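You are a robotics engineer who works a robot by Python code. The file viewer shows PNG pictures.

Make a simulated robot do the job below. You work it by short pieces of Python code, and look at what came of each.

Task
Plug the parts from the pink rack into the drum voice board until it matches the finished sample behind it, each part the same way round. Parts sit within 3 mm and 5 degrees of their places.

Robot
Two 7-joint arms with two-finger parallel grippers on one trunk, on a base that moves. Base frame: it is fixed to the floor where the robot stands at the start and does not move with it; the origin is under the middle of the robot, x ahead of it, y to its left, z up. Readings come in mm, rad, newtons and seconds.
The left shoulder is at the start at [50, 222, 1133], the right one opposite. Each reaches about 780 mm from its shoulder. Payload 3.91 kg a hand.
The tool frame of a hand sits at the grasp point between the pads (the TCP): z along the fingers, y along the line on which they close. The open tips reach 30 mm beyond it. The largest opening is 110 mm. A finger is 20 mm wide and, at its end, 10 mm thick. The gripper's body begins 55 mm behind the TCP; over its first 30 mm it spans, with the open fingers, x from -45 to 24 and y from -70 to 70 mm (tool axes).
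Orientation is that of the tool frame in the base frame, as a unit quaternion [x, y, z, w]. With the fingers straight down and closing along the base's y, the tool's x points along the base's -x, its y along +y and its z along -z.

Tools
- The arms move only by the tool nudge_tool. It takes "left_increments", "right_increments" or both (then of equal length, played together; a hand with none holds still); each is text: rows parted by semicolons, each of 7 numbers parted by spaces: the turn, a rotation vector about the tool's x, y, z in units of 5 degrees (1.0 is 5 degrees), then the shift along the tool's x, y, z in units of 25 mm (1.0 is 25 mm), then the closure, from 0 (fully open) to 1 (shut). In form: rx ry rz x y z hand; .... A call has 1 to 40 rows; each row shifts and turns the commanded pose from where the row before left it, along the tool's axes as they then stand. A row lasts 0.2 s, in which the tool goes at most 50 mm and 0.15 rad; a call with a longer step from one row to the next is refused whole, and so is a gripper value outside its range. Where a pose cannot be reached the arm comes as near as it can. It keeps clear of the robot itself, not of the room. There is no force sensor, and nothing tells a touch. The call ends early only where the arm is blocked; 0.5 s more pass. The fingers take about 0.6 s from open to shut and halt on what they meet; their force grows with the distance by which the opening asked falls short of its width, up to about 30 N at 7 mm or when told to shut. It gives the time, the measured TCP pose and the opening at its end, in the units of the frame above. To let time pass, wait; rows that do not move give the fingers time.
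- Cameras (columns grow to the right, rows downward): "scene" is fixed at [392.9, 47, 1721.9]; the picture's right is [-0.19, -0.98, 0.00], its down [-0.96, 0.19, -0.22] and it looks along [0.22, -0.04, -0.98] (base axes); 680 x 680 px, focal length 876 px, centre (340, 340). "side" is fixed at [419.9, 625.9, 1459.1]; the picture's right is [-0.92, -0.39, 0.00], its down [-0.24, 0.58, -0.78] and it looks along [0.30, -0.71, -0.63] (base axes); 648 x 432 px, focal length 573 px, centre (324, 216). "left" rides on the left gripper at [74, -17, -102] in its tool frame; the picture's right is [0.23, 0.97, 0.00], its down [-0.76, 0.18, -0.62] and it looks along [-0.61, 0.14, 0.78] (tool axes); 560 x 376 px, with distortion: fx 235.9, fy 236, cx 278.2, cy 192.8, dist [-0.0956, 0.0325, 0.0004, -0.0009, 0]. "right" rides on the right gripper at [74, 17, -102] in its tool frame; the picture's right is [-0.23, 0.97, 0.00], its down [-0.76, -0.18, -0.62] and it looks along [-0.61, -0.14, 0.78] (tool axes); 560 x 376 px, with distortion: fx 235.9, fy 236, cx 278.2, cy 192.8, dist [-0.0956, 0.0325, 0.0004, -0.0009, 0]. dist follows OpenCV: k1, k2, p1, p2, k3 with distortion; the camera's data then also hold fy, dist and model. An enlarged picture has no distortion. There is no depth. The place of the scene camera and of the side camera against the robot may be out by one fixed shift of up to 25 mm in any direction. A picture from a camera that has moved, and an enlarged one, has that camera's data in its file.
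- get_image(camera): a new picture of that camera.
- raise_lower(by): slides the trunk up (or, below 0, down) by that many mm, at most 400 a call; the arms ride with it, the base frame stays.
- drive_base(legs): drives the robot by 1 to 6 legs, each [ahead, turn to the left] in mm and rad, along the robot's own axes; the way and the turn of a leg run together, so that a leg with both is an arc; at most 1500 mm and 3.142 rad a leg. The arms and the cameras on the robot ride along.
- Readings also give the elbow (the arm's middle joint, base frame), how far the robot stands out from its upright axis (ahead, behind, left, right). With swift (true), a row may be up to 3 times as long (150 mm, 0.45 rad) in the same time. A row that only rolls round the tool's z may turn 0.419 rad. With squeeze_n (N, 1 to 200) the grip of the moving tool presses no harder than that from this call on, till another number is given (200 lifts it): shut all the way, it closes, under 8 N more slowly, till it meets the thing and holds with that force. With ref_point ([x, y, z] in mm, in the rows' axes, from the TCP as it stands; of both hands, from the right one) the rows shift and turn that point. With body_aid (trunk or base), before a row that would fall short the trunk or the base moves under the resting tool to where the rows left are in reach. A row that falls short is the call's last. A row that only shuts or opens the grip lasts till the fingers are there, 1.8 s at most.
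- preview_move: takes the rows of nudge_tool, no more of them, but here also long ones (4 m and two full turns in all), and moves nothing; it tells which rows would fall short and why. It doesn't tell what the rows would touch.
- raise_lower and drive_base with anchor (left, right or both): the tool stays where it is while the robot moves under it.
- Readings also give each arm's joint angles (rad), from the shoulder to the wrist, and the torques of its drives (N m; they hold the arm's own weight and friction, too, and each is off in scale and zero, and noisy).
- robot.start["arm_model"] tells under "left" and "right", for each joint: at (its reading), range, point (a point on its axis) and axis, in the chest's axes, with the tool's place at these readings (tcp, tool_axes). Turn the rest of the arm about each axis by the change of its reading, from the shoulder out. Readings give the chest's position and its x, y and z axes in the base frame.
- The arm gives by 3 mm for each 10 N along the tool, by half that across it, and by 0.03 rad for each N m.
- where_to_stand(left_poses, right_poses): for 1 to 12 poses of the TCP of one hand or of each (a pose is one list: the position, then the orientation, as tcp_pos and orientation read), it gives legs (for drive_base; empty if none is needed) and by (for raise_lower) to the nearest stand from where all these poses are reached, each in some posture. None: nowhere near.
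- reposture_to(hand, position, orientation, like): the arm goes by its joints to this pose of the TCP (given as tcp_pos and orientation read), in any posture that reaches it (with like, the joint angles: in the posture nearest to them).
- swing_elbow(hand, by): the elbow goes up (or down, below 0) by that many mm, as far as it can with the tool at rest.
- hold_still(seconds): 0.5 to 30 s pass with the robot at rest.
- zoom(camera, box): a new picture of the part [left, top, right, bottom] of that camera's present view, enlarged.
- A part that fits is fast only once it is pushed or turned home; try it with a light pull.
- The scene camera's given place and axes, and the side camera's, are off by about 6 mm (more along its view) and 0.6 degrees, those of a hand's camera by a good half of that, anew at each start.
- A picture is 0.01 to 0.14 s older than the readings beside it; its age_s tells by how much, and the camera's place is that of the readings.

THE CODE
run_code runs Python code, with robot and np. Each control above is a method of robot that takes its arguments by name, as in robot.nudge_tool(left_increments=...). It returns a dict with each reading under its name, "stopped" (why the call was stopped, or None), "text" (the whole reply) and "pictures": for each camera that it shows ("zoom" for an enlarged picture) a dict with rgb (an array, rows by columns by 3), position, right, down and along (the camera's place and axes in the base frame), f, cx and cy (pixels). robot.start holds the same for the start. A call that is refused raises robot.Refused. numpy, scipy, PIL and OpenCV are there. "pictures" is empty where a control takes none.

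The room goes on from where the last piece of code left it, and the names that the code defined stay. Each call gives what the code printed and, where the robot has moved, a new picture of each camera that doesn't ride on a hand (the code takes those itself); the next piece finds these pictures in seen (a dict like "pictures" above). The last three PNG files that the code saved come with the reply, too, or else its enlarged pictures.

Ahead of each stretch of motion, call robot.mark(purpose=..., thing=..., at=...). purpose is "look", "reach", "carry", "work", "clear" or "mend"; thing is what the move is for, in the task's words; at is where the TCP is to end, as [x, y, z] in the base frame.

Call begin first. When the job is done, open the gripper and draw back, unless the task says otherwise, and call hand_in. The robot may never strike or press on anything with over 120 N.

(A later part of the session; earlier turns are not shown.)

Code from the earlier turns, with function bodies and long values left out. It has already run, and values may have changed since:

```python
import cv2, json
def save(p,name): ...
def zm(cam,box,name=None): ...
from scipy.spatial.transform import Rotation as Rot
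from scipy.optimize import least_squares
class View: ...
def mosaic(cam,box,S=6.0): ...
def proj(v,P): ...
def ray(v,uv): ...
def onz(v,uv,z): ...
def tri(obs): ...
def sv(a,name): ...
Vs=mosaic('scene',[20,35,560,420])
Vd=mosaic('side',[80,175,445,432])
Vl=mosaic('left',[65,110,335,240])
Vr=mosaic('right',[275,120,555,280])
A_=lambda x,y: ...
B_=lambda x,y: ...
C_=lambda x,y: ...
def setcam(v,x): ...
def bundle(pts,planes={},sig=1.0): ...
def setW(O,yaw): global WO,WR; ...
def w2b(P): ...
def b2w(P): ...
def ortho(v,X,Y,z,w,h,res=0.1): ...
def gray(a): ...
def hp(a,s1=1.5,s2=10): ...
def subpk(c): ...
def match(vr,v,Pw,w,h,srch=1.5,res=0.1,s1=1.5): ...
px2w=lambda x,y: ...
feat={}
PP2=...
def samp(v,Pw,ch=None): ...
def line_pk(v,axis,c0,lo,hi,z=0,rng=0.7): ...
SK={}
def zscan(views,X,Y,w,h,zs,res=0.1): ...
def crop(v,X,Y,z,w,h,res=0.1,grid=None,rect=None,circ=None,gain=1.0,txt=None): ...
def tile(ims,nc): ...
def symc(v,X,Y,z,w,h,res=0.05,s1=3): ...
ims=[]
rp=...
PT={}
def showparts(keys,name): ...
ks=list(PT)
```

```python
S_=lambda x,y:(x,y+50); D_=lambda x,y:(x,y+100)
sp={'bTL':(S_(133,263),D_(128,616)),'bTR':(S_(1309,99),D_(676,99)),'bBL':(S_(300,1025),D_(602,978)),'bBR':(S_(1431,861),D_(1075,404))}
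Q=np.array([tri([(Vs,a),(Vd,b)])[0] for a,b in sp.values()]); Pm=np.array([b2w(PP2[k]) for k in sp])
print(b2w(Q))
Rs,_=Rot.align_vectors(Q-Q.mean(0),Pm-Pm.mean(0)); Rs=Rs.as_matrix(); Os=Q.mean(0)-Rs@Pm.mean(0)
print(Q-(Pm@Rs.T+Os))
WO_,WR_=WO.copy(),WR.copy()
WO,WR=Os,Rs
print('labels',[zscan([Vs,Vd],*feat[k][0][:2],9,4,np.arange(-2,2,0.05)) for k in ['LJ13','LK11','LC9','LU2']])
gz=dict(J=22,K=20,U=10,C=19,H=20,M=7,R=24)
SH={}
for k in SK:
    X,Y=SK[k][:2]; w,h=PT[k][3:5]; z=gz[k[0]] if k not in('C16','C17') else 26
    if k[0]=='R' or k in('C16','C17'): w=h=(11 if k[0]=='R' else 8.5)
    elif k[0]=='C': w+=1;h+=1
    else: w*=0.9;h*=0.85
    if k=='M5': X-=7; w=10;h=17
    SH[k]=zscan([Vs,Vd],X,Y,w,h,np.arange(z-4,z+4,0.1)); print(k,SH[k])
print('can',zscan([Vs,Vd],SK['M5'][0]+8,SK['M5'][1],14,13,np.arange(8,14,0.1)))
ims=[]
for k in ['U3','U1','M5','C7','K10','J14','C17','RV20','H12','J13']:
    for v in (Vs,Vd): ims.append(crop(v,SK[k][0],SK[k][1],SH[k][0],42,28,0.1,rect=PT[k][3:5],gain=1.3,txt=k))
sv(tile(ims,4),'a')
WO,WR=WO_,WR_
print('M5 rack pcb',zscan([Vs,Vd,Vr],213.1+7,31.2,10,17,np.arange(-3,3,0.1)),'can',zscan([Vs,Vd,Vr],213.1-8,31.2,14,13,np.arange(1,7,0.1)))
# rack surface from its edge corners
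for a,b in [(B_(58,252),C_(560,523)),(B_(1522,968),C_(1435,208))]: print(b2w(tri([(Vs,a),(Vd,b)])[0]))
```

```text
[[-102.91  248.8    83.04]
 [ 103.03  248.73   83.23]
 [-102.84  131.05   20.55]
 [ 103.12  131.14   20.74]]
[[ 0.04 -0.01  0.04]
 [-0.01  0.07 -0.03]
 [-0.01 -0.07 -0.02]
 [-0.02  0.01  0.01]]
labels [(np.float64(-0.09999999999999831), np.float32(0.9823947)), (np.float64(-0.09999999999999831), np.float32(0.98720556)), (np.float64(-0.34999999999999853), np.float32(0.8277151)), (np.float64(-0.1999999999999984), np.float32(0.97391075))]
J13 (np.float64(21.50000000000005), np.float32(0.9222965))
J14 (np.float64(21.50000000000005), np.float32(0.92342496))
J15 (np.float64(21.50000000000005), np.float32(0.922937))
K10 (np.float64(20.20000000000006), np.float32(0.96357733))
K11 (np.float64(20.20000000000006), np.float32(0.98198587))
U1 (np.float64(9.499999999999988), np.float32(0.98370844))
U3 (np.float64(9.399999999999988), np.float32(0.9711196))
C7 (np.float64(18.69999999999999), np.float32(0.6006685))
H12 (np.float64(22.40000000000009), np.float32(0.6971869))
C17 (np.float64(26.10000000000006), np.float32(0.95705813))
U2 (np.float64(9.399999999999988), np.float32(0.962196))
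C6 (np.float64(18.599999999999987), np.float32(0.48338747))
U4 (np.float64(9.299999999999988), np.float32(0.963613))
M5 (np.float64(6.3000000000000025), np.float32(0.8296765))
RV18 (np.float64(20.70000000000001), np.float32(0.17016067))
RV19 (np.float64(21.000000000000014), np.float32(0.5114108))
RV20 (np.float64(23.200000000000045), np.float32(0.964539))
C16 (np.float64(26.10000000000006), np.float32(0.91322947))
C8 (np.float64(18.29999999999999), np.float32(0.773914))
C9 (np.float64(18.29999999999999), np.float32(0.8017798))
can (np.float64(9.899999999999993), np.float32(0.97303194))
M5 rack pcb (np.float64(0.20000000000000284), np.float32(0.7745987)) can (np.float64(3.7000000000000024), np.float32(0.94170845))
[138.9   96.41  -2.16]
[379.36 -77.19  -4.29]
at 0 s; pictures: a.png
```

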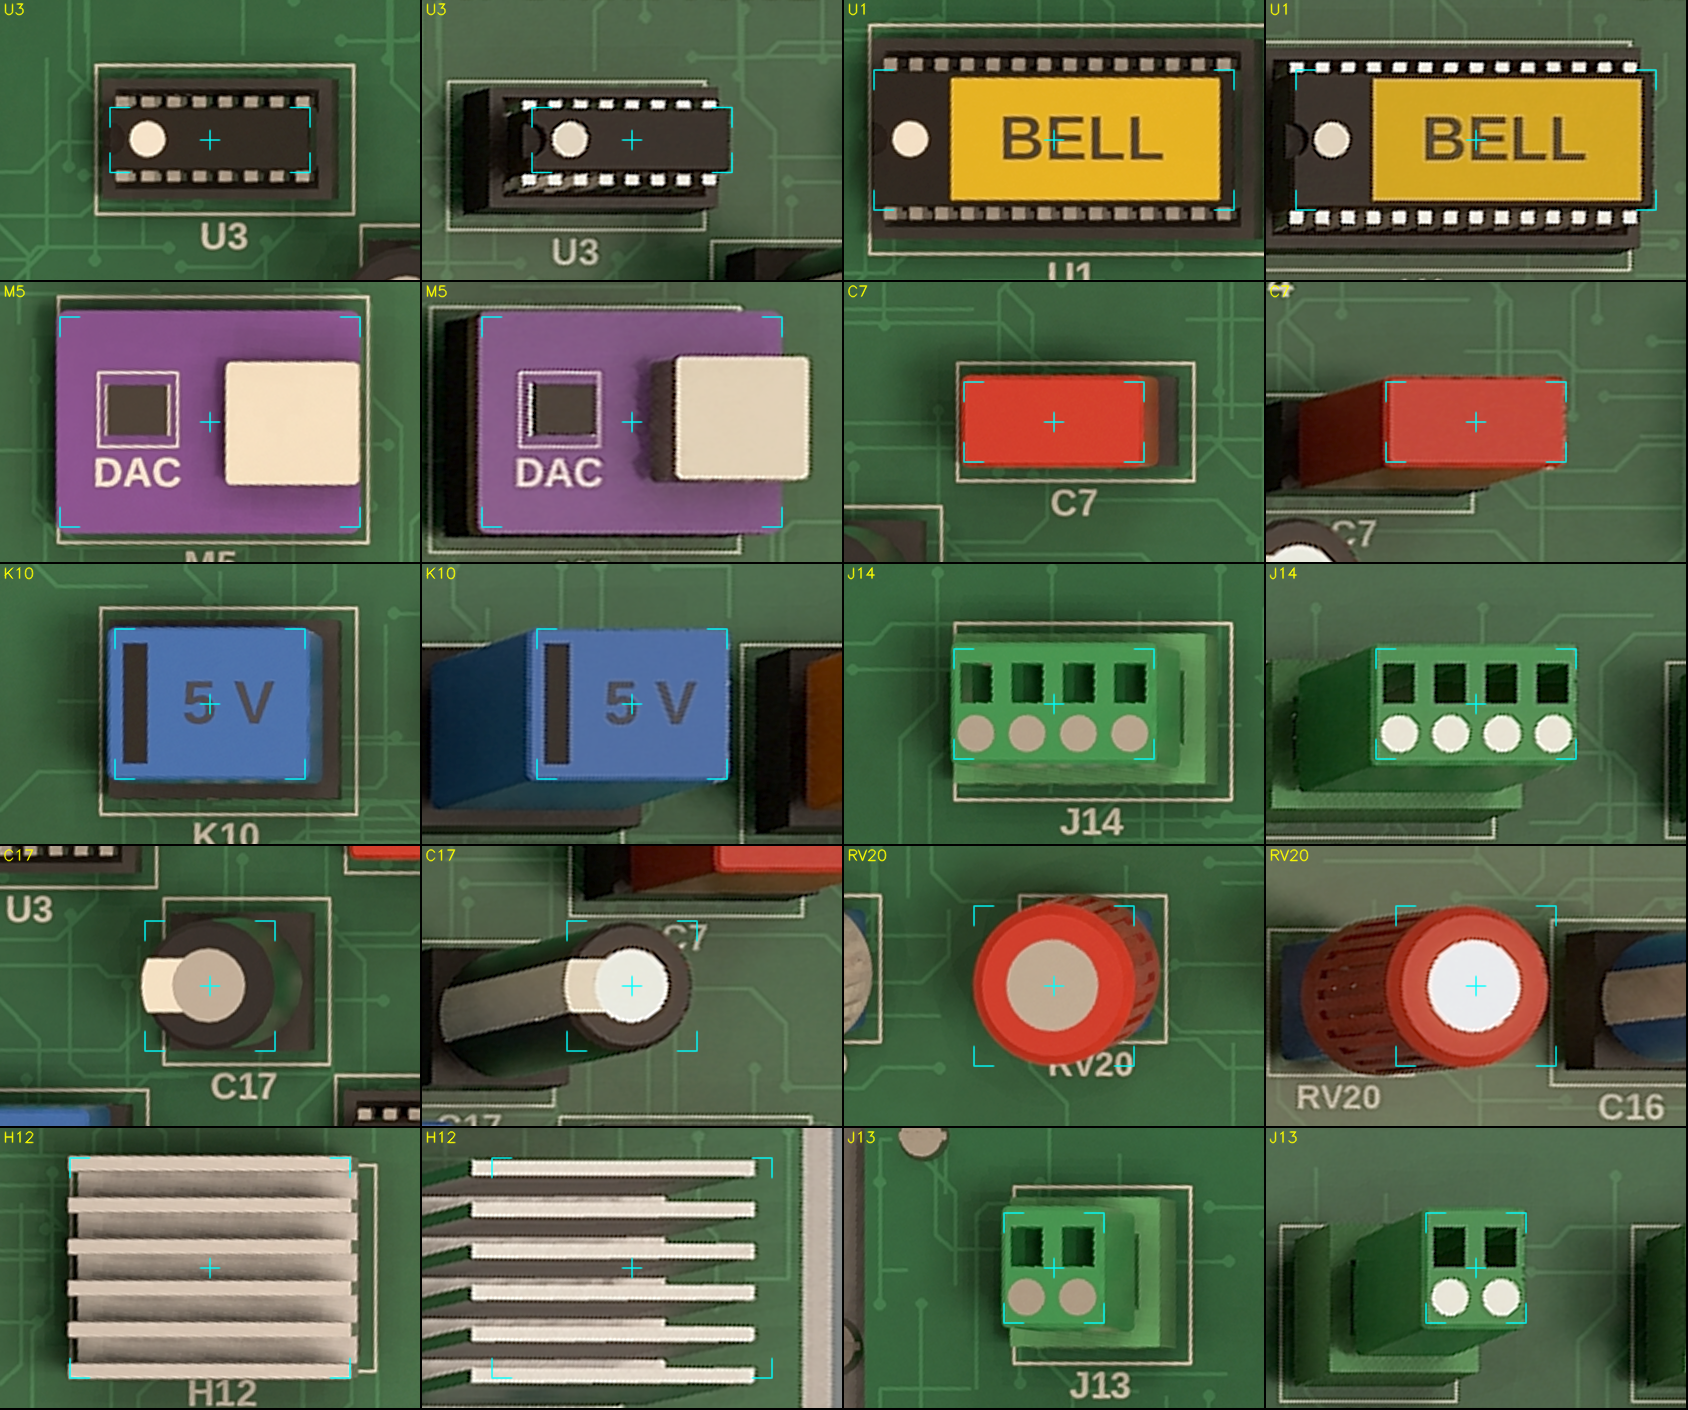

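```python
class Frame:
    def __init__(s,O,R): s.O=np.array(O,float); s.R=np.array(R,float)
def as_view(v,O,R):
    # a copy of v placed so that the frame (O,R) falls on the work frame
    u=View(); u.__dict__.update(v.__dict__); u.pos=WO+WR@(R.T@(v.pos-O)); u.R=WR@R.T@v.R; return u
Ss,Sd=as_view(Vs,Os,Rs),as_view(Vd,Os,Rs)
Lk=[k for k in feat if k[0]=='L' and k not in('LRV18','LRV19','LRV20','LC17','LH12','LC7','LC9','LC8','LC16')]
Qs=[];Pms=[]
for k in Lk:
    Pw=feat[k][0]; a,q1,_=match(Vs,Ss,Pw,9,4.2); b,q2,_=match(Vs,Sd,Pw,9,4.2)
    if min(q1,q2)>0.85: Qs.append(tri([(Vs,a),(Vd,b)])[0]); Pms.append(Pw)
Qs=np.array(Qs);Pms=np.array(Pms)
Rs=Rot.align_vectors(Qs-Qs.mean(0),Pms-Pms.mean(0))[0].as_matrix(); Os=Qs.mean(0)-Rs@Pms.mean(0)
print(len(Qs),np.abs(Qs-(Pms@Rs.T+Os)).max(0))
Ss,Sd=as_view(Vs,Os,Rs),as_view(Vd,Os,Rs)
def kind(k):
    if k in('C16','C17'): return 'E'
    return k[0]
ZR=dict(J=12.55,K=13.6,U=3.15,C=12.3,E=19.6,M=0.1,R=14.8,H=13.65)
ZS=dict(J=21.65,K=20.3,U=9.6,C=18.9,E=26.25,M=6.5,R=23.35,H=20.3)
SIZE=dict(J13=(10.2,12),J14=(20.3,12),J15=(15.2,12),K10=(20,15),K11=(20,15),U1=(36.3,13.8),U2=(36.3,13.8),U3=(20.3,6.4),U4=(20.3,6.4),M5=(30.4,22.3),H12=(28,22),C16=(12.5,12.5),C17=(12.5,12.5))
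for k in SK: SIZE.setdefault(k,(16,16) if k[0]=='R' else (18,8.7))
RK={}
for k in SK:
    X,Y=PT[k][:2]; zr=ZR[kind(k)]; zs=ZS[kind(k)]; w,h=SIZE[k]
    if k=='U3': Y=73.6
    if kind(k)=='R': w=h=10.5
    elif kind(k)=='E': w=h=9
    elif kind(k)=='C': w+=1;h+=1
    else: w-=0.8; h-=0.8
    res=0.05
    T=hp(ortho(Ss,SK[k][0],SK[k][1],zs,w+4,h+4,res),3,30)[40:-40,40:-40]
    I=hp(ortho(Vs,X,Y,zr,w+8,h+8,res),3,30)[40:-40,40:-40]
    out=[]
    for TT in (T,T[::-1,::-1].copy()):
        c=cv2.matchTemplate(I,TT,cv2.TM_CCOEFF_NORMED); i,j,q=subpk(c)
        out.append([X+(i-(c.shape[1]-1)/2)*res,Y-(j-(c.shape[0]-1)/2)*res,q])
    sy=symc(Vs,X,Y,zr,w,h)
    print(k,np.array(out).ravel(),'sym',X+sy[0].round(2),Y+sy[1].round(2),sy[2].round(2))
    RK[k]=out
```

```text
16 [0.02 0.02 0.02]
J13 [258.63 -11.28   0.73 258.47  -9.03  -1.  ] sym 258.52154854239427 -10.03084177759848 -1.0
J14 [351.65  33.28  -1.   349.5   31.26   0.87] sym 350.6514465998922 32.24948260312114 -1.0
J15 [213.16 -53.67   0.85 212.96 -51.58  -1.  ] sym 214.1144440142736 -53.22942362760543 -1.0
K10 [213.19 -11.27   0.9  211.17 -11.15  -1.  ] sym 213.96474187426887 -10.221330940874898 0.16
K11 [306.13  30.87   0.18 303.9   31.25   0.93] sym 305.0517409187602 31.039502598433167 0.15
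U1 [304.13 -53.76   0.97 304.18 -53.58   0.35] sym 304.08558337415053 -53.68269453516154 0.37
U3 [258.63  73.49   0.92 258.8   72.89   0.15] sym 258.4641949215673 73.16 0.3
C7 [167.97 -11.13   0.32 169.56 -10.92  -1.  ] sym 167.61079918075498 -11.333601716046566 0.67
H12 [168.11 -53.66   0.78 167.14 -53.67   0.76] sym 167.65668472968468 -53.67524483867597 0.93
C17 [168.07  73.62   0.59 167.53  73.78   0.96] sym 167.68778273365893 73.69829000195288 0.68
U2 [166.85  31.04   0.34 167.56  31.27   0.94] sym 167.2896777604737 31.121486037724324 0.39
C6 [304.46  73.51   0.21 305.92  73.14   0.22] sym 303.85417500639176 73.30906935703419 0.26
U4 [349.49 -53.77   0.94 349.66 -54.18   0.12] sym 349.3477291151643 -54.00990225955359 0.26
M5 [214.23  32.23   0.22 213.03  32.11   0.66] sym 213.65518793520374 31.969826041574198 0.23
RV18 [332.2  -14.12   0.12 332.3  -15.03  -1.  ] sym 333.789666602644 -13.27856475992897 0.98
RV19 [250.5  -41.92   0.28 251.08 -42.87  -1.  ] sym 252.13881407266751 -41.03428148998431 0.98
RV20 [221.8   71.56   0.98 221.5   71.71   0.97] sym 221.6462950824902 71.63396132323643 0.98
C16 [304.18 -11.27   0.88 303.37 -11.1    0.49] sym 304.0221779261169 -11.187671193850074 0.73
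C8 [258.59  31.01   0.74 258.57  31.22   0.77] sym 258.59268500256303 31.168611605905852 0.83
C9 [349.68  73.4    0.71 349.69  73.62   0.59] sym 349.5835200120135 73.55110957236033 0.69
at 0 s; pictures: none, as the robot has not moved
```

```python
GX=[167.65+45.46*i for i in range(5)]; GY=[73.65,31.2,-11.25,-53.7]
RK={}
for k in SK:
    X,Y=PT[k][:2]
    RK[k]=[min(GX,key=lambda g:abs(g-X)),min(GY,key=lambda g:abs(g-Y))]
RK['RV18']=[333.79,-13.25]; RK['RV19']=[252.14,-41.0]; RK['RV20']=[221.65,71.65]
TURN={'J14','K11','C17','U2','M5'}
def Rdown(a):  # tool x at angle a (deg) in the work frame, fingers down
    a=np.radians(a); x=np.array([np.cos(a),np.sin(a),0]); z=np.array([0,0,-1.]); return WR@np.c_[x,np.cross(z,x),z]
def pose(Pw,a): return list(map(float,w2b(Pw)))+list(map(float,Rot.from_matrix(Rdown(a)).as_quat()))
for hand,a in [('left',0),('left',180),('right',180),('right',0)]:
    ps=[pose([*RK[k],z],a) for k in ['C9','U4','C17','H12'] for z in (35,)]+[pose([*SK[k][:2],z],a) for k in ['J13','RV18','C9','K11'] for z in (35,90)]
    r=robot.where_to_stand(**{hand+'_poses':ps}); print(hand,a,r['text'])
p=zm('scene',[0,380,300,680],'a'); p=zm('left',[250,0,560,208],'b'); p=zm('right',[280,0,560,188],'c')
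```

```text
left 0 legs: [[0.0, -0.464], [335.4, 0.0], [0.0, 0.464]]
by: 0.0
left 180 legs: [[0.0, -0.464], [335.4, 0.0], [0.0, 0.464]]
by: 0.0
right 180 legs: [[0.0, 0.321], [237.2, 0.0], [0.0, 0.202]]
by: 0.0
right 0 legs: [[0.0, 0.321], [237.2, 0.0], [0.0, 0.202]]
by: 0.0
at 0 s; pictures: scene, side, a.png, b.png, c.png
```

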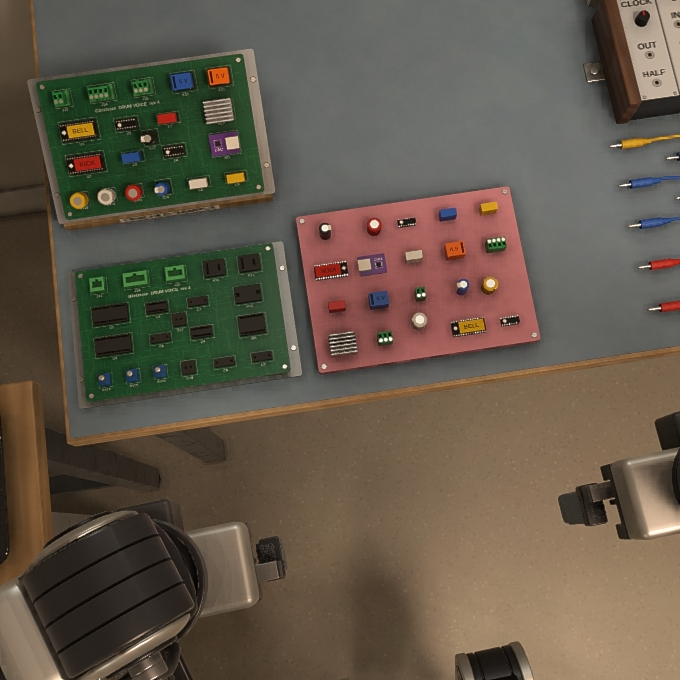

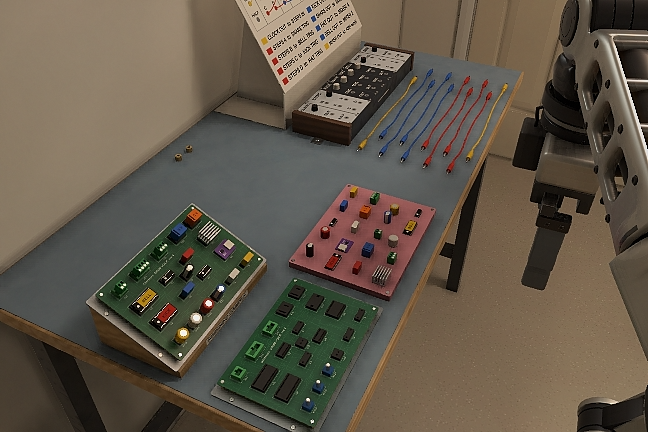

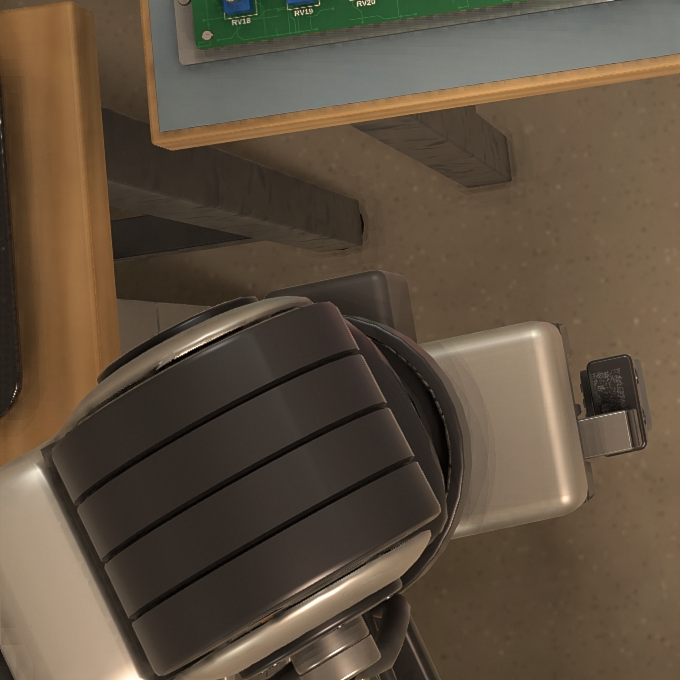

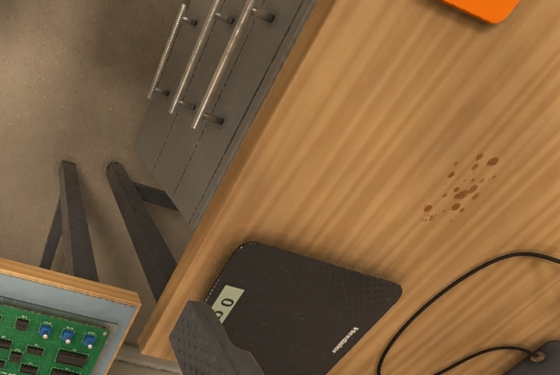

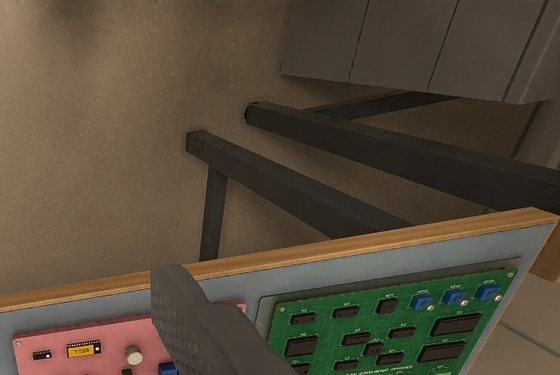

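```python
pa=zm('side',[486,324,648,432],'a'); pb=zm('scene',[380,510,550,680],'b')
def vof(p):
    v=View(); v.img=np.array(p['rgb'],np.uint8); v.f=p['f']; v.cx=p['cx']-0.5; v.cy=p['cy']-0.5; v.pos=np.array(p['position'],float); v.R=Rot.from_matrix(np.array([p['right'],p['down'],p['along']],float).T).as_matrix(); return v
L1=vof(zm('left',[250,0,560,208])); R1=vof(zm('right',[280,0,560,188])); S1=vof(zm('scene',[0,380,300,680]))
print('our leg foot',tri([(L1,(68,162)),(R1,(188,142)),(S1,(505,165))]))
print('bench leg foot',tri([(L1,(113,166)),(R1,(248,113)),(S1,(360,225))]))
print('cab corner',tri([(L1,(133,150)),(R1,(281,74))]))
print('cab top corner',tri([(L1,(192,228)),(R1,(520,103))]))
c=tri([(L1,(140,352)),(S1,(92,3))]); print('bench corner',c)
print('bench edge',onz(L1,(335,0),c[0][2]), onz(L1,(200,235),c[0][2]))
print('wheel',[onz(Vs,(np.array(u)-[20,35])*6,z) for u in [(460,660),(530,650)] for z in (100,200)])
```

```text
our leg foot (array([587.8 , 250.84,  -7.93]), [np.float64(16.503334496461644), np.float64(7.923585660591997), np.float64(12.755182082008426)])
bench leg foot (array([557.47, 376.05,  17.29]), [np.float64(10.989204392081868), np.float64(4.009893373178158), np.float64(12.627520277076139)])
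cab corner (array([481.85, 401.02,  99.38]), [np.float64(0.11547639167811939), np.float64(0.11547639167814276)])
cab top corner (array([480.45, 407.36, 617.65]), [np.float64(0.5733849904088616), np.float64(0.5733849904088344)])
bench corner (array([619.09, 342.12, 772.87]), [np.float64(4.661849968821676), np.float64(4.661849968821665)])
bench edge [224.61 365.47 772.87] [438.23 350.04 772.87]
wheel [array([ 132.41, -117.12,  100.  ]), array([ 147.75, -107.12,  200.  ]), array([ 124.56, -241.5 ,  100.  ]), array([ 140.39, -223.82,  200.  ])]
at 0 s; pictures: a.png, b.png
```

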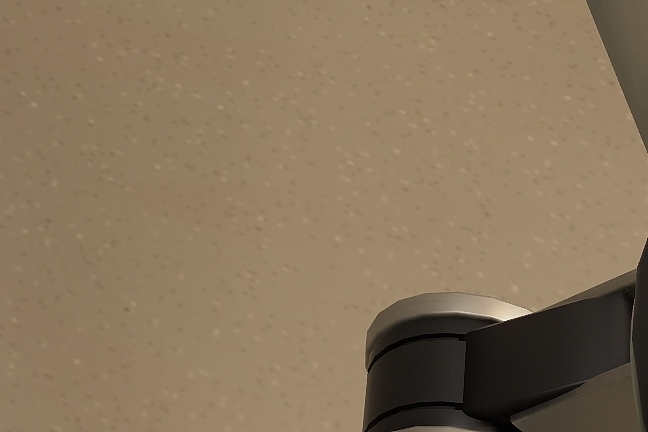

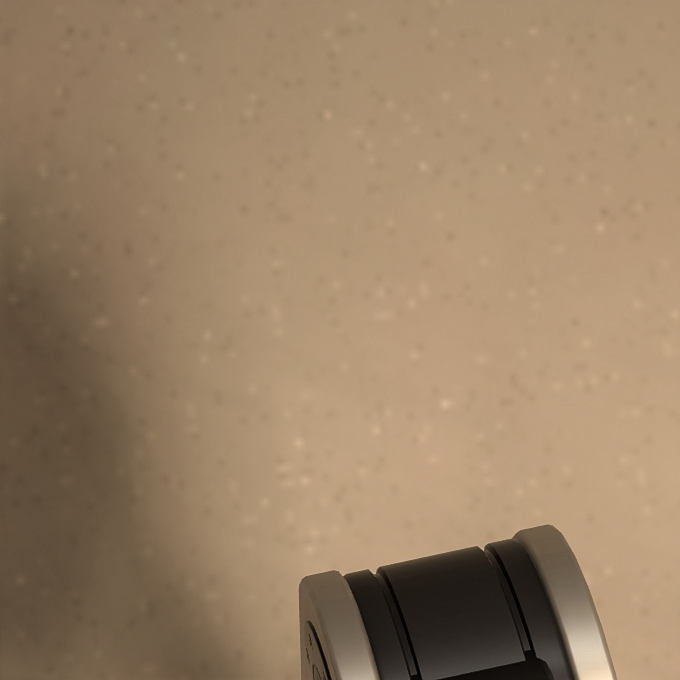

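```python
F110=mosaic('left',[80,110,450,270]); sv(F110.img,'a')
LOG=[]
def rd(r):
    d={k:r[k] for k in r if k not in('pictures','text')}; LOG.append(d); return d
def brief(r):
    print('t',r['time'],'stop',r['stopped'],'tcp',r['left_tcp_pos'],'q',r['left_orientation'],'w',r['left_width'],'j',r['left_joint angles'],'elbow',r['left_elbow'])
robot.mark(purpose='reach',thing='parts in the pink rack',at=[578,-37,1112])
r=robot.drive_base(legs=[[180,-0.4]]); rd(r); print(r['text']); print(r['pictures'].keys())
```

```text
time: 1.9
left_tcp_pos: [578.6, -35.7, 1111.3]
left_orientation: [0.198, 0.98, 0.0, 0.0]
left_width: 110.0
left_joint angles: [1.902, 0.749, -1.386, 1.918, -1.189, 1.862, -1.892]
left_joint torques: [10.47, -0.84, 4.81, -1.96, 0.07, 0.01, -0.05]
left_elbow: [580.9, 237.1, 1212.5]
right_tcp_pos: [440.7, -339.6, 1104.2]
right_orientation: [0.199, 0.98, 0.0, 0.0]
right_width: 110.0
right_joint angles: [1.679, 0.785, -1.124, 1.983, -1.269, 2.011, -1.859]
right_joint torques: [10.27, -1.12, 5.65, -0.85, -0.08, 0.06, -0.1]
right_elbow: [261.3, -527.5, 1166.8]
trunk travel left (down, up): [-375.0, 107.0]
robot x, y, heading: [174.3, -35.3, -0.401]
stands out: [417.0, 293.0, 473.0, 488.0]
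chest position: [175.9, -34.2, 1132.7]
chest axes: [[0.9214, -0.3887, -0.0003], [0.3887, 0.9214, 0.0001], [0.0003, -0.0002, 1.0]]
dict_keys([])
at 2 s; pictures: scene, side
```

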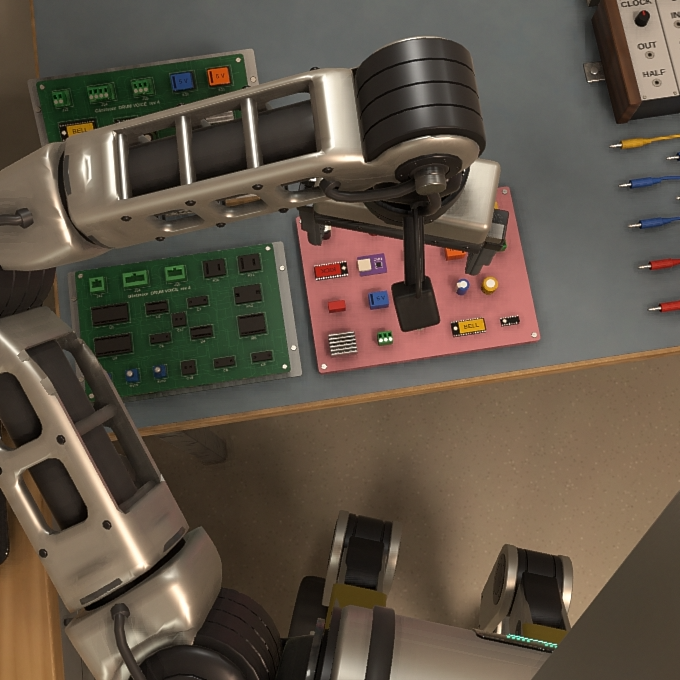

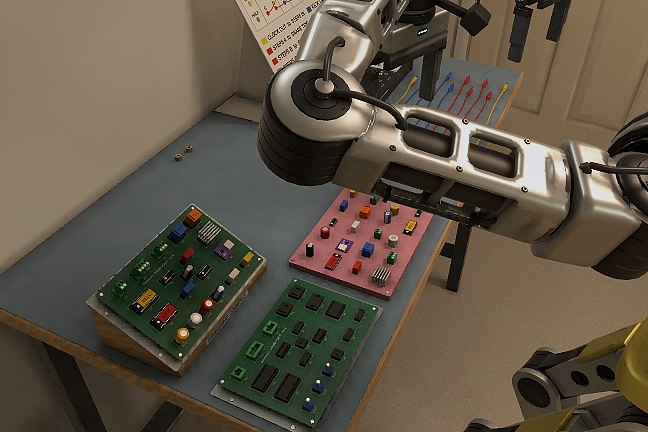

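```python
state={k:'rack' for k in SK}
def features():
    F=[]
    for k in feat:
        if k[0]=='L': F.append((k,feat[k][0]*[1,1,0],9,4.2,Vs))
    for X in np.arange(-101,102,14.4):
        for Y in np.arange(-66,67,12):
            if abs(X)>95 and abs(Y)>58: continue
            if any(abs(X-s[0])<s[2]/2+5.5 and -s[3]/2-8<Y-s[1]<s[3]/2+5+(4 if k[0]=='R' else 0) for k,s in SK.items()): continue
            if -60<X<20 and 30<Y<41: continue
            F.append(('T%d,%d'%(X,Y),np.array([X,Y,0]),10,9,Vs))
    for k in SK:
        kd=kind(k); w,h=SIZE[k]
        if state[k]=='rack':
            P=np.array([*RK[k],ZR[kd]])
            if kd=='K' or k in('U1','U2'): F.append((k,P,w-1.5,h-1.5,Vs))
            elif k in('U3','U4'): F.append((k,P+[-6.1,0,0],5,5,Vs))
            elif kd=='J': F.append((k,P+[0,2.9 if k=='J14' else -2.9,0],w-0.4,5,Vs))
            elif kd=='E': F.append((k,P,9,9,Vs))
            elif kd=='R' and k!='RV19': F.append((k,P,10.5,10.5,Vs))
            elif kd=='M': F.append((k,P+[7.2,5.3,0],10,4,Vs))
    return F+EXTRA
EXTRA=[]
def localize(v,F=None,coarse=6,verbose=True,qmin=0.75,fixR=False):
    F=features() if F is None else F
    H,W=v.img.shape[:2]
    for it,(srch,res) in enumerate([(coarse,0.2),(1.0,0.1),(0.6,0.1)]):
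        ob=[]
        for k,Pw,w,h,vr in F:
            q=(w2b(Pw)-v.pos)@v.R; uv=proj(v,w2b(Pw))
            if q[2]<20 or not(10<uv[0]<W-10 and 10<uv[1]<H-10): continue
            blur=max(0.2,0.8*q[2]/v.f)
            u,c,d=match(vr,v,Pw,w,h,srch=srch,res=res,s1=blur/res)
            if c>qmin: ob.append((k,w2b(Pw),u,c,d))
        if it==0:
            D=np.array([o[4] for o in ob]); cnt=[(np.linalg.norm(D-d,axis=1)<1.8).sum() for d in D]; d0=D[np.argmax(cnt)]
            ob=[o for o in ob if np.linalg.norm(o[4]-d0)<2.5]
        P=np.array([o[1] for o in ob]); U=np.array([o[2] for o in ob]); p0,R0=v.pos.copy(),v.R.copy()
        dist=((P-p0)@R0)[:,2]; wt=np.array([0.5 if o[0][0]=='T' else 1 for o in ob])
        def f(x):
            v.pos=p0+x[:3]; v.R=Rot.from_rotvec(x[3:]/150).as_matrix()@R0
            return np.r_[((proj(v,P)-U)*(wt*dist/v.f)[:,None]).ravel(),x[3:]*0.01]
        s=least_squares(f,np.zeros(6),loss='soft_l1' if it==0 else 'cauchy',f_scale=0.2 if it==0 else 0.08); e=f(s.x)[:-3].reshape(-1,2)/wt[:,None]
    v.ob=ob; v.err=e; en=np.linalg.norm(e,axis=1)
    if verbose: print('loc n',len(ob),'med',np.median(en).round(3),'bad',[(o[0],round(float(x),2)) for o,x in zip(ob,en) if x>0.2],'dpos',v.pos-v.pos0,'drot',np.degrees(Rot.from_matrix(v.R@v.R0.T).as_rotvec()))
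    return v
def toolT(r): return np.array(r['left_tcp_pos'],float),Rot.from_quat(r['left_orientation']).as_matrix()
def camintool(p,R,v,nom=True):
    pp,RR=(v.pos0,v.R0) if nom else (v.pos,v.R)
    return R.T@(pp-p),R.T@RR
H1=mosaic('left',[60,0,560,250],4); sv(H1.img,'a')
localize(H1)
for rr,v in [(robot.start,Vl),(LOG[-1],H1)]:
    a,b=camintool(*toolT(rr),v); print(a,Rot.from_matrix(b).as_rotvec(degrees=True)); a,b=camintool(*toolT(rr),v,False); print(a,Rot.from_matrix(b).as_rotvec(degrees=True))
H1.r=LOG[-1]; Vl.r=rd(robot.start); HV=[H1]
sv(F110.img,'b')
```

```text
loc n 72 med 0.045 bad [('T100,-42', 0.29)] dpos [ 2.89 -1.68  0.53] drot [0.1  0.06 0.04]
[  72.5  -16.5 -100. ] [-32.43 -25.84  73.6 ]
[  74.11  -17.5  -100.45] [-32.56 -25.76  73.69]
[  74.12  -15.71 -101.2 ] [-32.46 -25.86  73.73]
[  70.8   -16.13 -101.73] [-32.47 -25.73  73.73]
at 2 s; pictures: none, as the robot has not moved
```

```python
print(H1.img.shape,F110.img.shape)
sv(cv2.resize(H1.img,None,fx=0.7,fy=0.7,interpolation=cv2.INTER_AREA),'a'); sv(F110.img[:, :1200],'b'); sv(F110.img[:, 1300:],'c')
```

```text
(1083, 2158, 3) (1031, 2354, 3)
at 2 s; pictures: a.png, b.png, c.png
```

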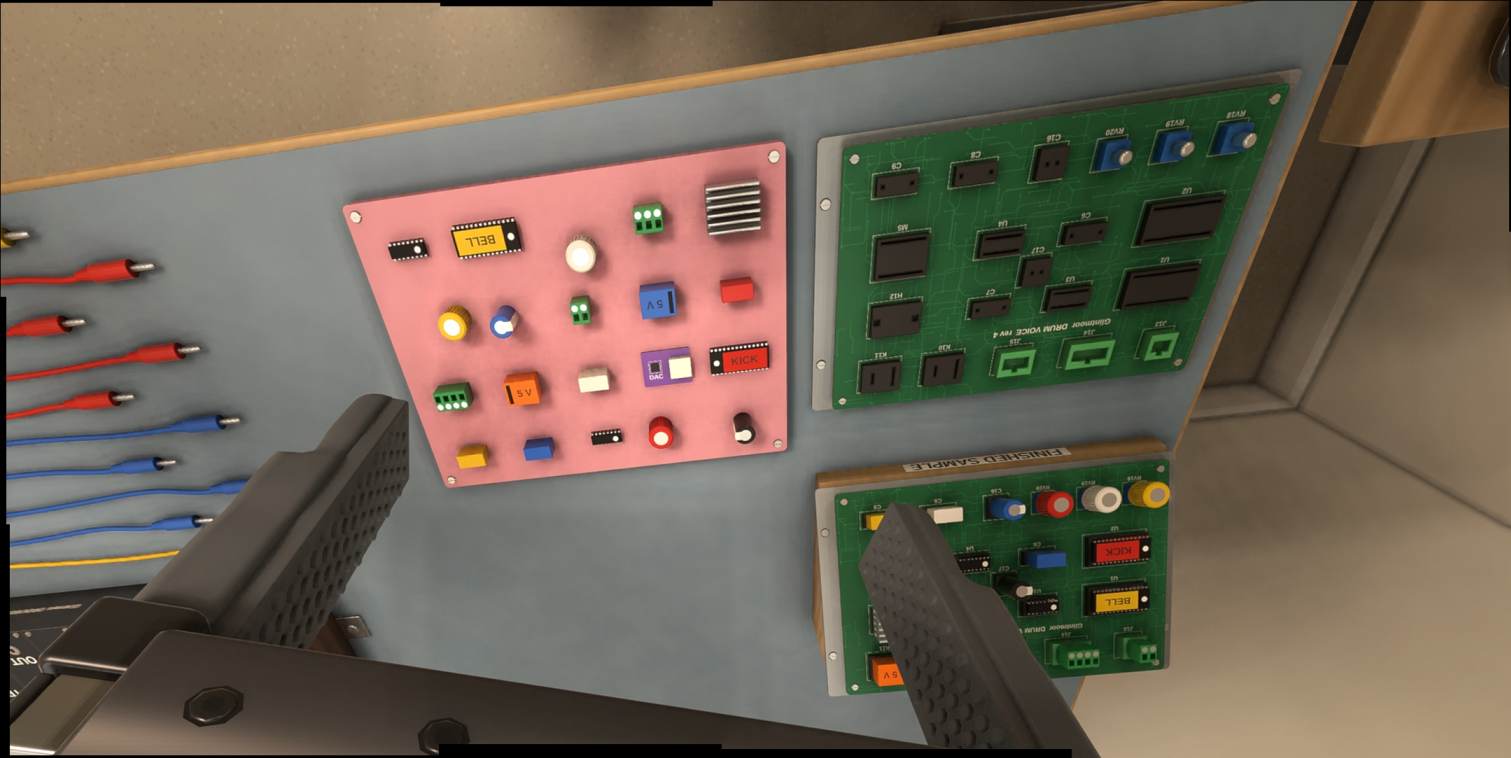

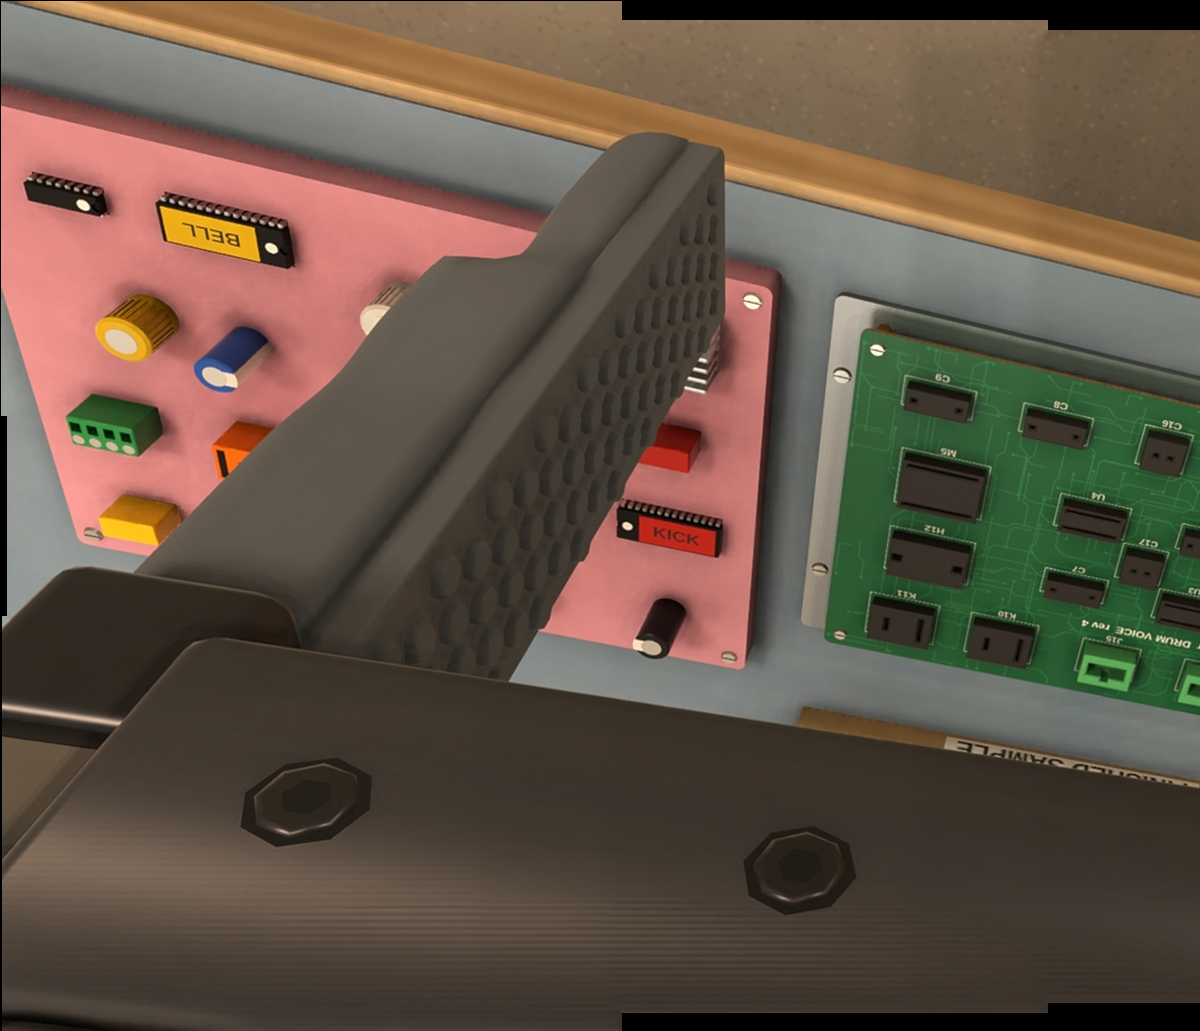

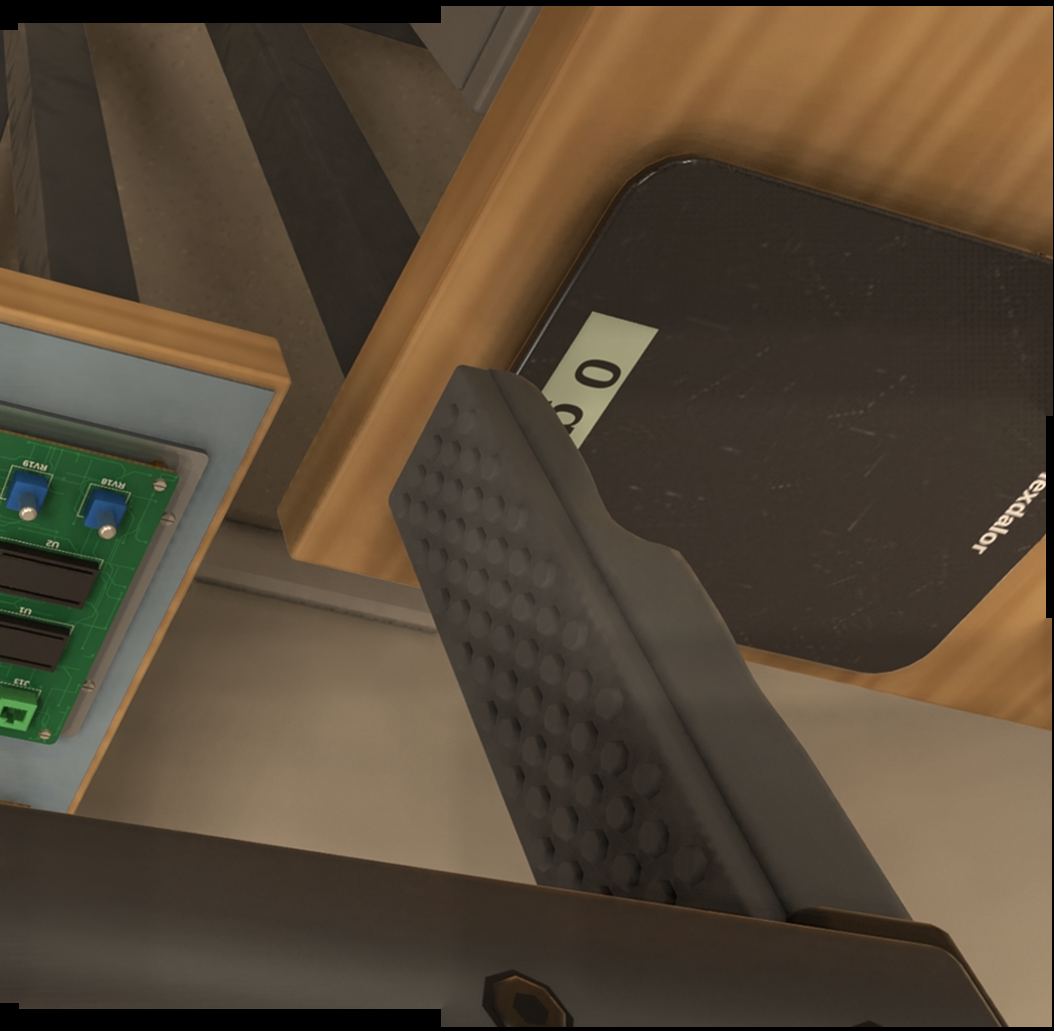

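```python
Rct0=Rot.from_rotvec([-32.5,-25.78,73.7],degrees=True).as_matrix()
def toolview(v,pc,Rc):
    u=View(); u.__dict__.update(v.__dict__); u.pos=np.array(pc,float); u.R=Rc; return u
cor=np.array([(723.5,150),(724.5,318),(1757,365.5),(1688,503)])
def fcal(x):
    u=toolview(F110,x[:3],Rot.from_rotvec(x[3:6]).as_matrix()@Rct0); hw=x[6]
    P=np.array([[hw,-55,30],[-hw,-55,30],[hw,55,30],[-hw,55,30]])
    return np.r_[(proj(u,P)-cor).ravel()/1.0,x[3:6]/np.radians(0.3)]
s=least_squares(fcal,np.r_[74,-17,-102,0,0,0,10]); print(s.x[:3],np.degrees(s.x[3:6]),s.x[6],s.fun)
pct=s.x[:3].copy(); Rct=Rot.from_rotvec(s.x[3:6]).as_matrix()@Rct0
def toolplane(v,axis,c,u0,u1,z0,z1,res=0.1,grid=5):
    us=np.arange(u0,u1,res); zs=np.arange(z0,z1,res); G=np.zeros((len(zs),len(us),3)); G[...,axis]=c; G[...,1-axis]=us[None,:]; G[...,2]=zs[:,None]
    uv=proj(toolview(v,pct,Rct),G).astype(np.float32); a=cv2.remap(v.img,uv[...,0],uv[...,1],cv2.INTER_CUBIC)
    a=np.ascontiguousarray((255*(a/255.)**0.7).astype(np.uint8))
    for u in np.arange(np.ceil(u0/grid)*grid,u1,grid):
        for z in np.arange(np.ceil(z0/grid)*grid,z1,grid):
            cv2.drawMarker(a,(int(round((u-u0)/res)),int(round((z-z0)/res))),(0,255,255) if u and z else (255,255,0),cv2.MARKER_CROSS,7,1)
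        cv2.putText(a,'%g'%u,(int((u-u0)/res)-8,12),cv2.FONT_HERSHEY_SIMPLEX,0.4,(255,255,0),1,cv2.LINE_AA)
    for z in np.arange(np.ceil(z0/grid)*grid,z1,grid): cv2.putText(a,'%g'%z,(1,int((z-z0)/res)+4),cv2.FONT_HERSHEY_SIMPLEX,0.4,(255,255,0),1,cv2.LINE_AA)
    return a
sv(tile([toolplane(F110,0,10,-85,-45,-45,40),toolplane(F110,1,-55,-20,20,-45,40),toolplane(F110,1,55,-20,20,-45,40),toolplane(F110,0,10,45,85,-45,40)],4),'a')
```

```text
[  76.95  -16.11 -102.61] [0.01 0.17 0.21] 9.61950389700154 [-0.02  0.3   0.   -0.26  1.21  0.26 -1.28 -0.35  0.05  0.57  0.69]
at 2 s; pictures: a.png
```

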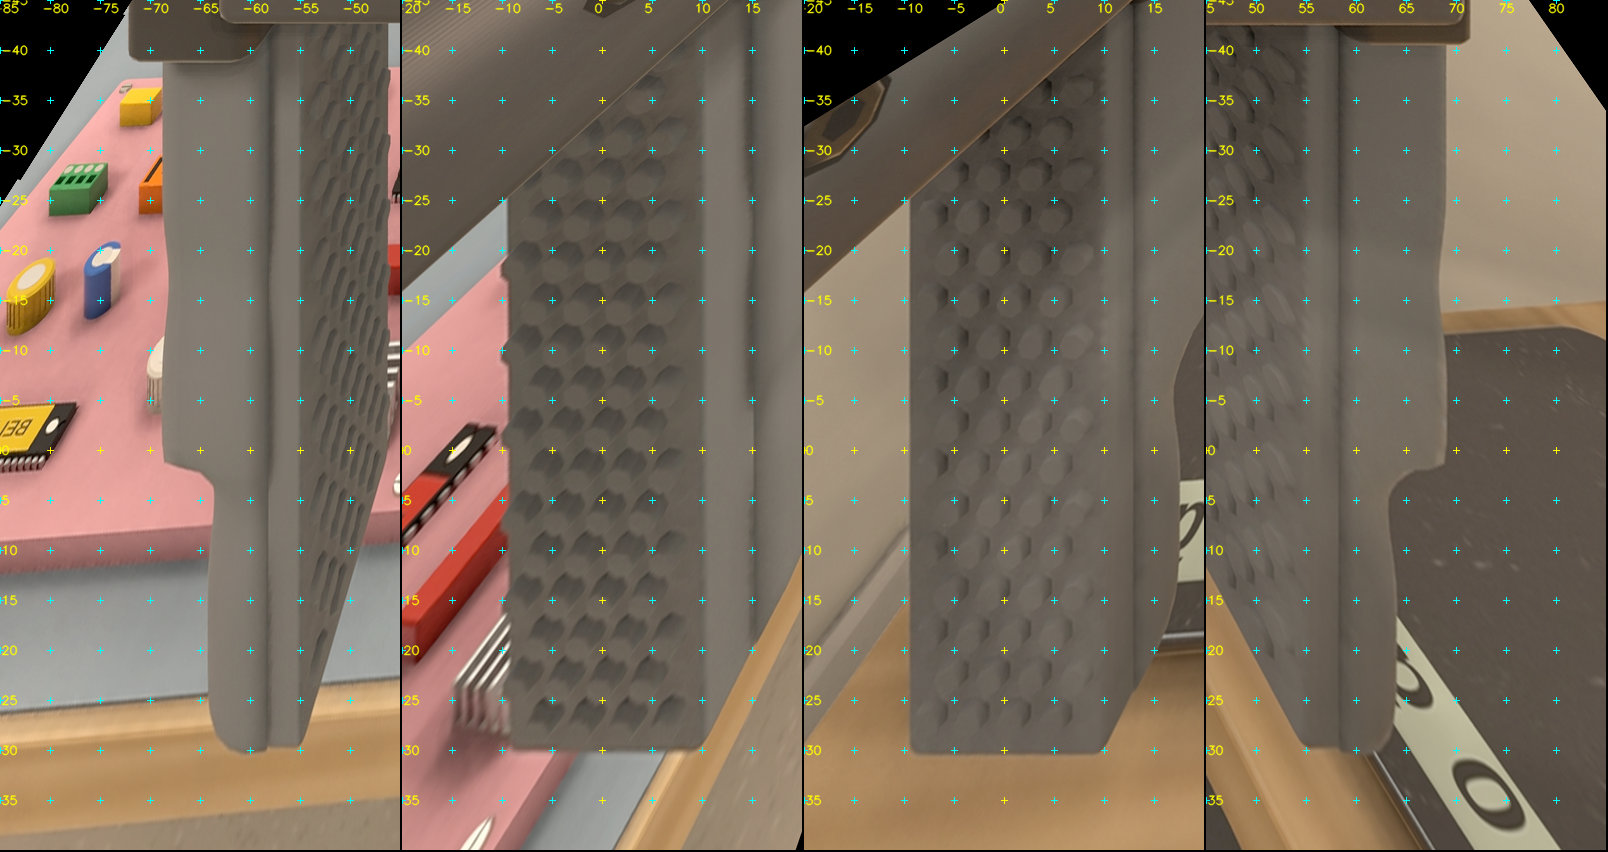

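```python
def aof(R):
    x=WR.T@R[:,0]; return np.degrees(np.arctan2(x[1],x[0]))
def bez(a,b,c,n=60):
    t=np.linspace(0,1,n)[:,None]; return (1-t)**2*a+2*t*(1-t)*b+t*t*c
def lin(a,b,n=60): return np.linspace(a,b,n)
def arch(p0,p1,z0,z1,H,cut=70):
    # straight up to z0, round over at H, straight down from z1 (heights in the same frame as p0,p1)
    p0=np.array(p0,float);p1=np.array(p1,float); d=(p1-p0)*[1,1,0]; L=np.linalg.norm(d); u=d/L; c=min(cut,L/2)
    a=np.r_[p0[:2],max(z0,p0[2])]; b=np.r_[p1[:2],max(z1,p1[2])]; A=np.r_[p0[:2],H]; B=np.r_[p1[:2],H]
    segs=[lin(p0,a),bez(a,A,A+u*c),lin(A+u*c,B-u*c),bez(B-u*c,B,b),lin(b,p1)]
    P=np.vstack(segs); mid=P[60:240]; s=np.r_[0,np.cumsum(np.linalg.norm(np.diff(mid,axis=0),axis=1))]
    return P,np.r_[np.zeros(60),s/s[-1],np.ones(60)]
def timepath(P,fr,ang,vmax=44,acc=14,rmax=8.2,vend=3):
    ds=np.linalg.norm(np.diff(P,axis=0),axis=1); keep=np.r_[True,ds>1e-6]; P=P[keep]; fr=fr[keep]
    s0=np.r_[0,np.cumsum(np.linalg.norm(np.diff(P,axis=0),axis=1))]; s=np.linspace(0,s0[-1],600); h=s[1]
    Q=np.stack([np.interp(s,s0,P[:,i]) for i in range(3)],1); f=np.interp(s,s0,fr)
    curv=np.linalg.norm(np.gradient(np.gradient(Q,h,axis=0),h,axis=0),axis=1)
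    from scipy.ndimage import uniform_filter1d
    curv=uniform_filter1d(curv,25)
    v=np.minimum(vmax,np.sqrt(1.3*acc/np.maximum(curv,1e-6))); v=np.minimum(v,rmax/np.maximum(np.abs(np.gradient(f,h))*abs(ang),1e-6))
    v[0]=v[-1]=min(vend,v[0],v[-1])
    for i in range(1,len(v)): v[i]=min(v[i],np.sqrt(v[i-1]**2+2*acc*h))
    for i in range(len(v)-2,-1,-1): v[i]=min(v[i],np.sqrt(v[i+1]**2+2*0.7*acc*h))
    t=np.r_[0,np.cumsum(h/((v[1:]+v[:-1])/2))]; n=int(np.ceil(t[-1])); tt=np.linspace(0,t[-1],n+1)[1:]
    return np.stack([np.interp(tt,t,Q[:,i]) for i in range(3)],1),np.interp(tt,t,f)
def clo(w): return float(np.clip(1-w/110.,0,1))
def rows_of(seq,p,R):
    out=[]
    for q,Rq,w in seq:
        rv=Rot.from_matrix(R.T@Rq).as_rotvec(degrees=True)/5; d=R.T@(np.array(q)-p)/25
        out.append(' '.join('%.5f'%x for x in (*rv,*d))+' %.4f'%clo(w)); p=np.array(q,float); R=Rq
    return '; '.join(out)
def interpR(R0,R1,ang,f):
    Rz=lambda a:Rot.from_euler('z',a,degrees=True).as_matrix()
    rest=Rot.from_matrix(R1@(Rz(ang)@R0).T).as_rotvec()
    return Rot.from_rotvec(rest*f).as_matrix()@Rz(ang*f)@R0
def truepose(v):
    R=v.R@Rct.T; return v.pos-R@pct,R
CMD=list(toolT(LOG[-2] if LOG[-1]['time']==0 else LOG[-1])); CW=110
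CMD[1]=Rdown(aof(CMD[1]))
pt,Rt=truepose(H1); print(b2w(pt),aof(Rt),b2w(CMD[0]),aof(CMD[1]),Rot.from_matrix(Rt@CMD[1].T).as_rotvec(degrees=True))
OFF=CMD[0]-pt; print(OFF)
tgt=w2b([*RK['J15'],ZR['J']+20+30])+OFF*0.6
ang=(0-aof(CMD[1]))%360
P=np.vstack([bez(CMD[0],np.r_[tgt[:2],tgt[2]+120],tgt,200)]); s=np.r_[0,np.cumsum(np.linalg.norm(np.diff(P,axis=0),axis=1))]; fr=np.clip(s/s[-1]/0.95,0,1)
Q,f=timepath(P,fr,ang)
seq=[(q,interpR(CMD[1],Rdown(0),ang,ff),110+(26-110)*min(1,ff*1.2)) for q,ff in zip(Q,f)]
txt=rows_of(seq,*CMD); print(ang,len(seq)); print(txt.replace('; ','\n'))
print(robot.preview_move(left_increments=txt)['text'])
```

```text
[209.8  -42.87 304.73] -110.06824341192318 [207.89 -48.87 305.45] -110.26367063043429 [-0.02 -0.11  0.2 ]
[-5.91  2.18  0.73]
110.26367063043429 16
0.00000 0.00000 -0.87370 0.01898 -0.01968 0.36437 0.0363
0.00000 0.00000 -1.55184 0.03441 -0.03062 0.64737 0.1008
0.00000 0.00000 -1.55461 0.03563 -0.02395 0.64875 0.1654
0.00000 0.00000 -1.55461 0.03563 -0.01748 0.64895 0.2300
0.00000 0.00000 -1.55461 0.03458 -0.01148 0.64914 0.2946
0.00000 0.00000 -1.55461 0.03260 -0.00609 0.64932 0.3592
0.00000 0.00000 -1.55461 0.02984 -0.00147 0.64948 0.4238
0.00000 0.00000 -1.55461 0.02647 0.00230 0.64962 0.4884
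0.00000 0.00000 -1.55461 0.02267 0.00512 0.64975 0.5530
0.00000 0.00000 -1.55461 0.01865 0.00697 0.64986 0.6176
0.00000 0.00000 -1.55461 0.01458 0.00784 0.64995 0.6822
0.00000 0.00000 -1.55461 0.01066 0.00776 0.65003 0.7468
0.00000 0.00000 -1.55461 0.00707 0.00679 0.65009 0.7636
0.00000 0.00000 -1.55461 0.00398 0.00502 0.65013 0.7636
0.00000 0.00000 -0.97190 0.00147 0.00248 0.60198 0.7636
0.00000 0.00000 0.00000 0.00015 0.00031 0.28989 0.7636
every row is in reach
at 2 s; pictures: scene, side
```

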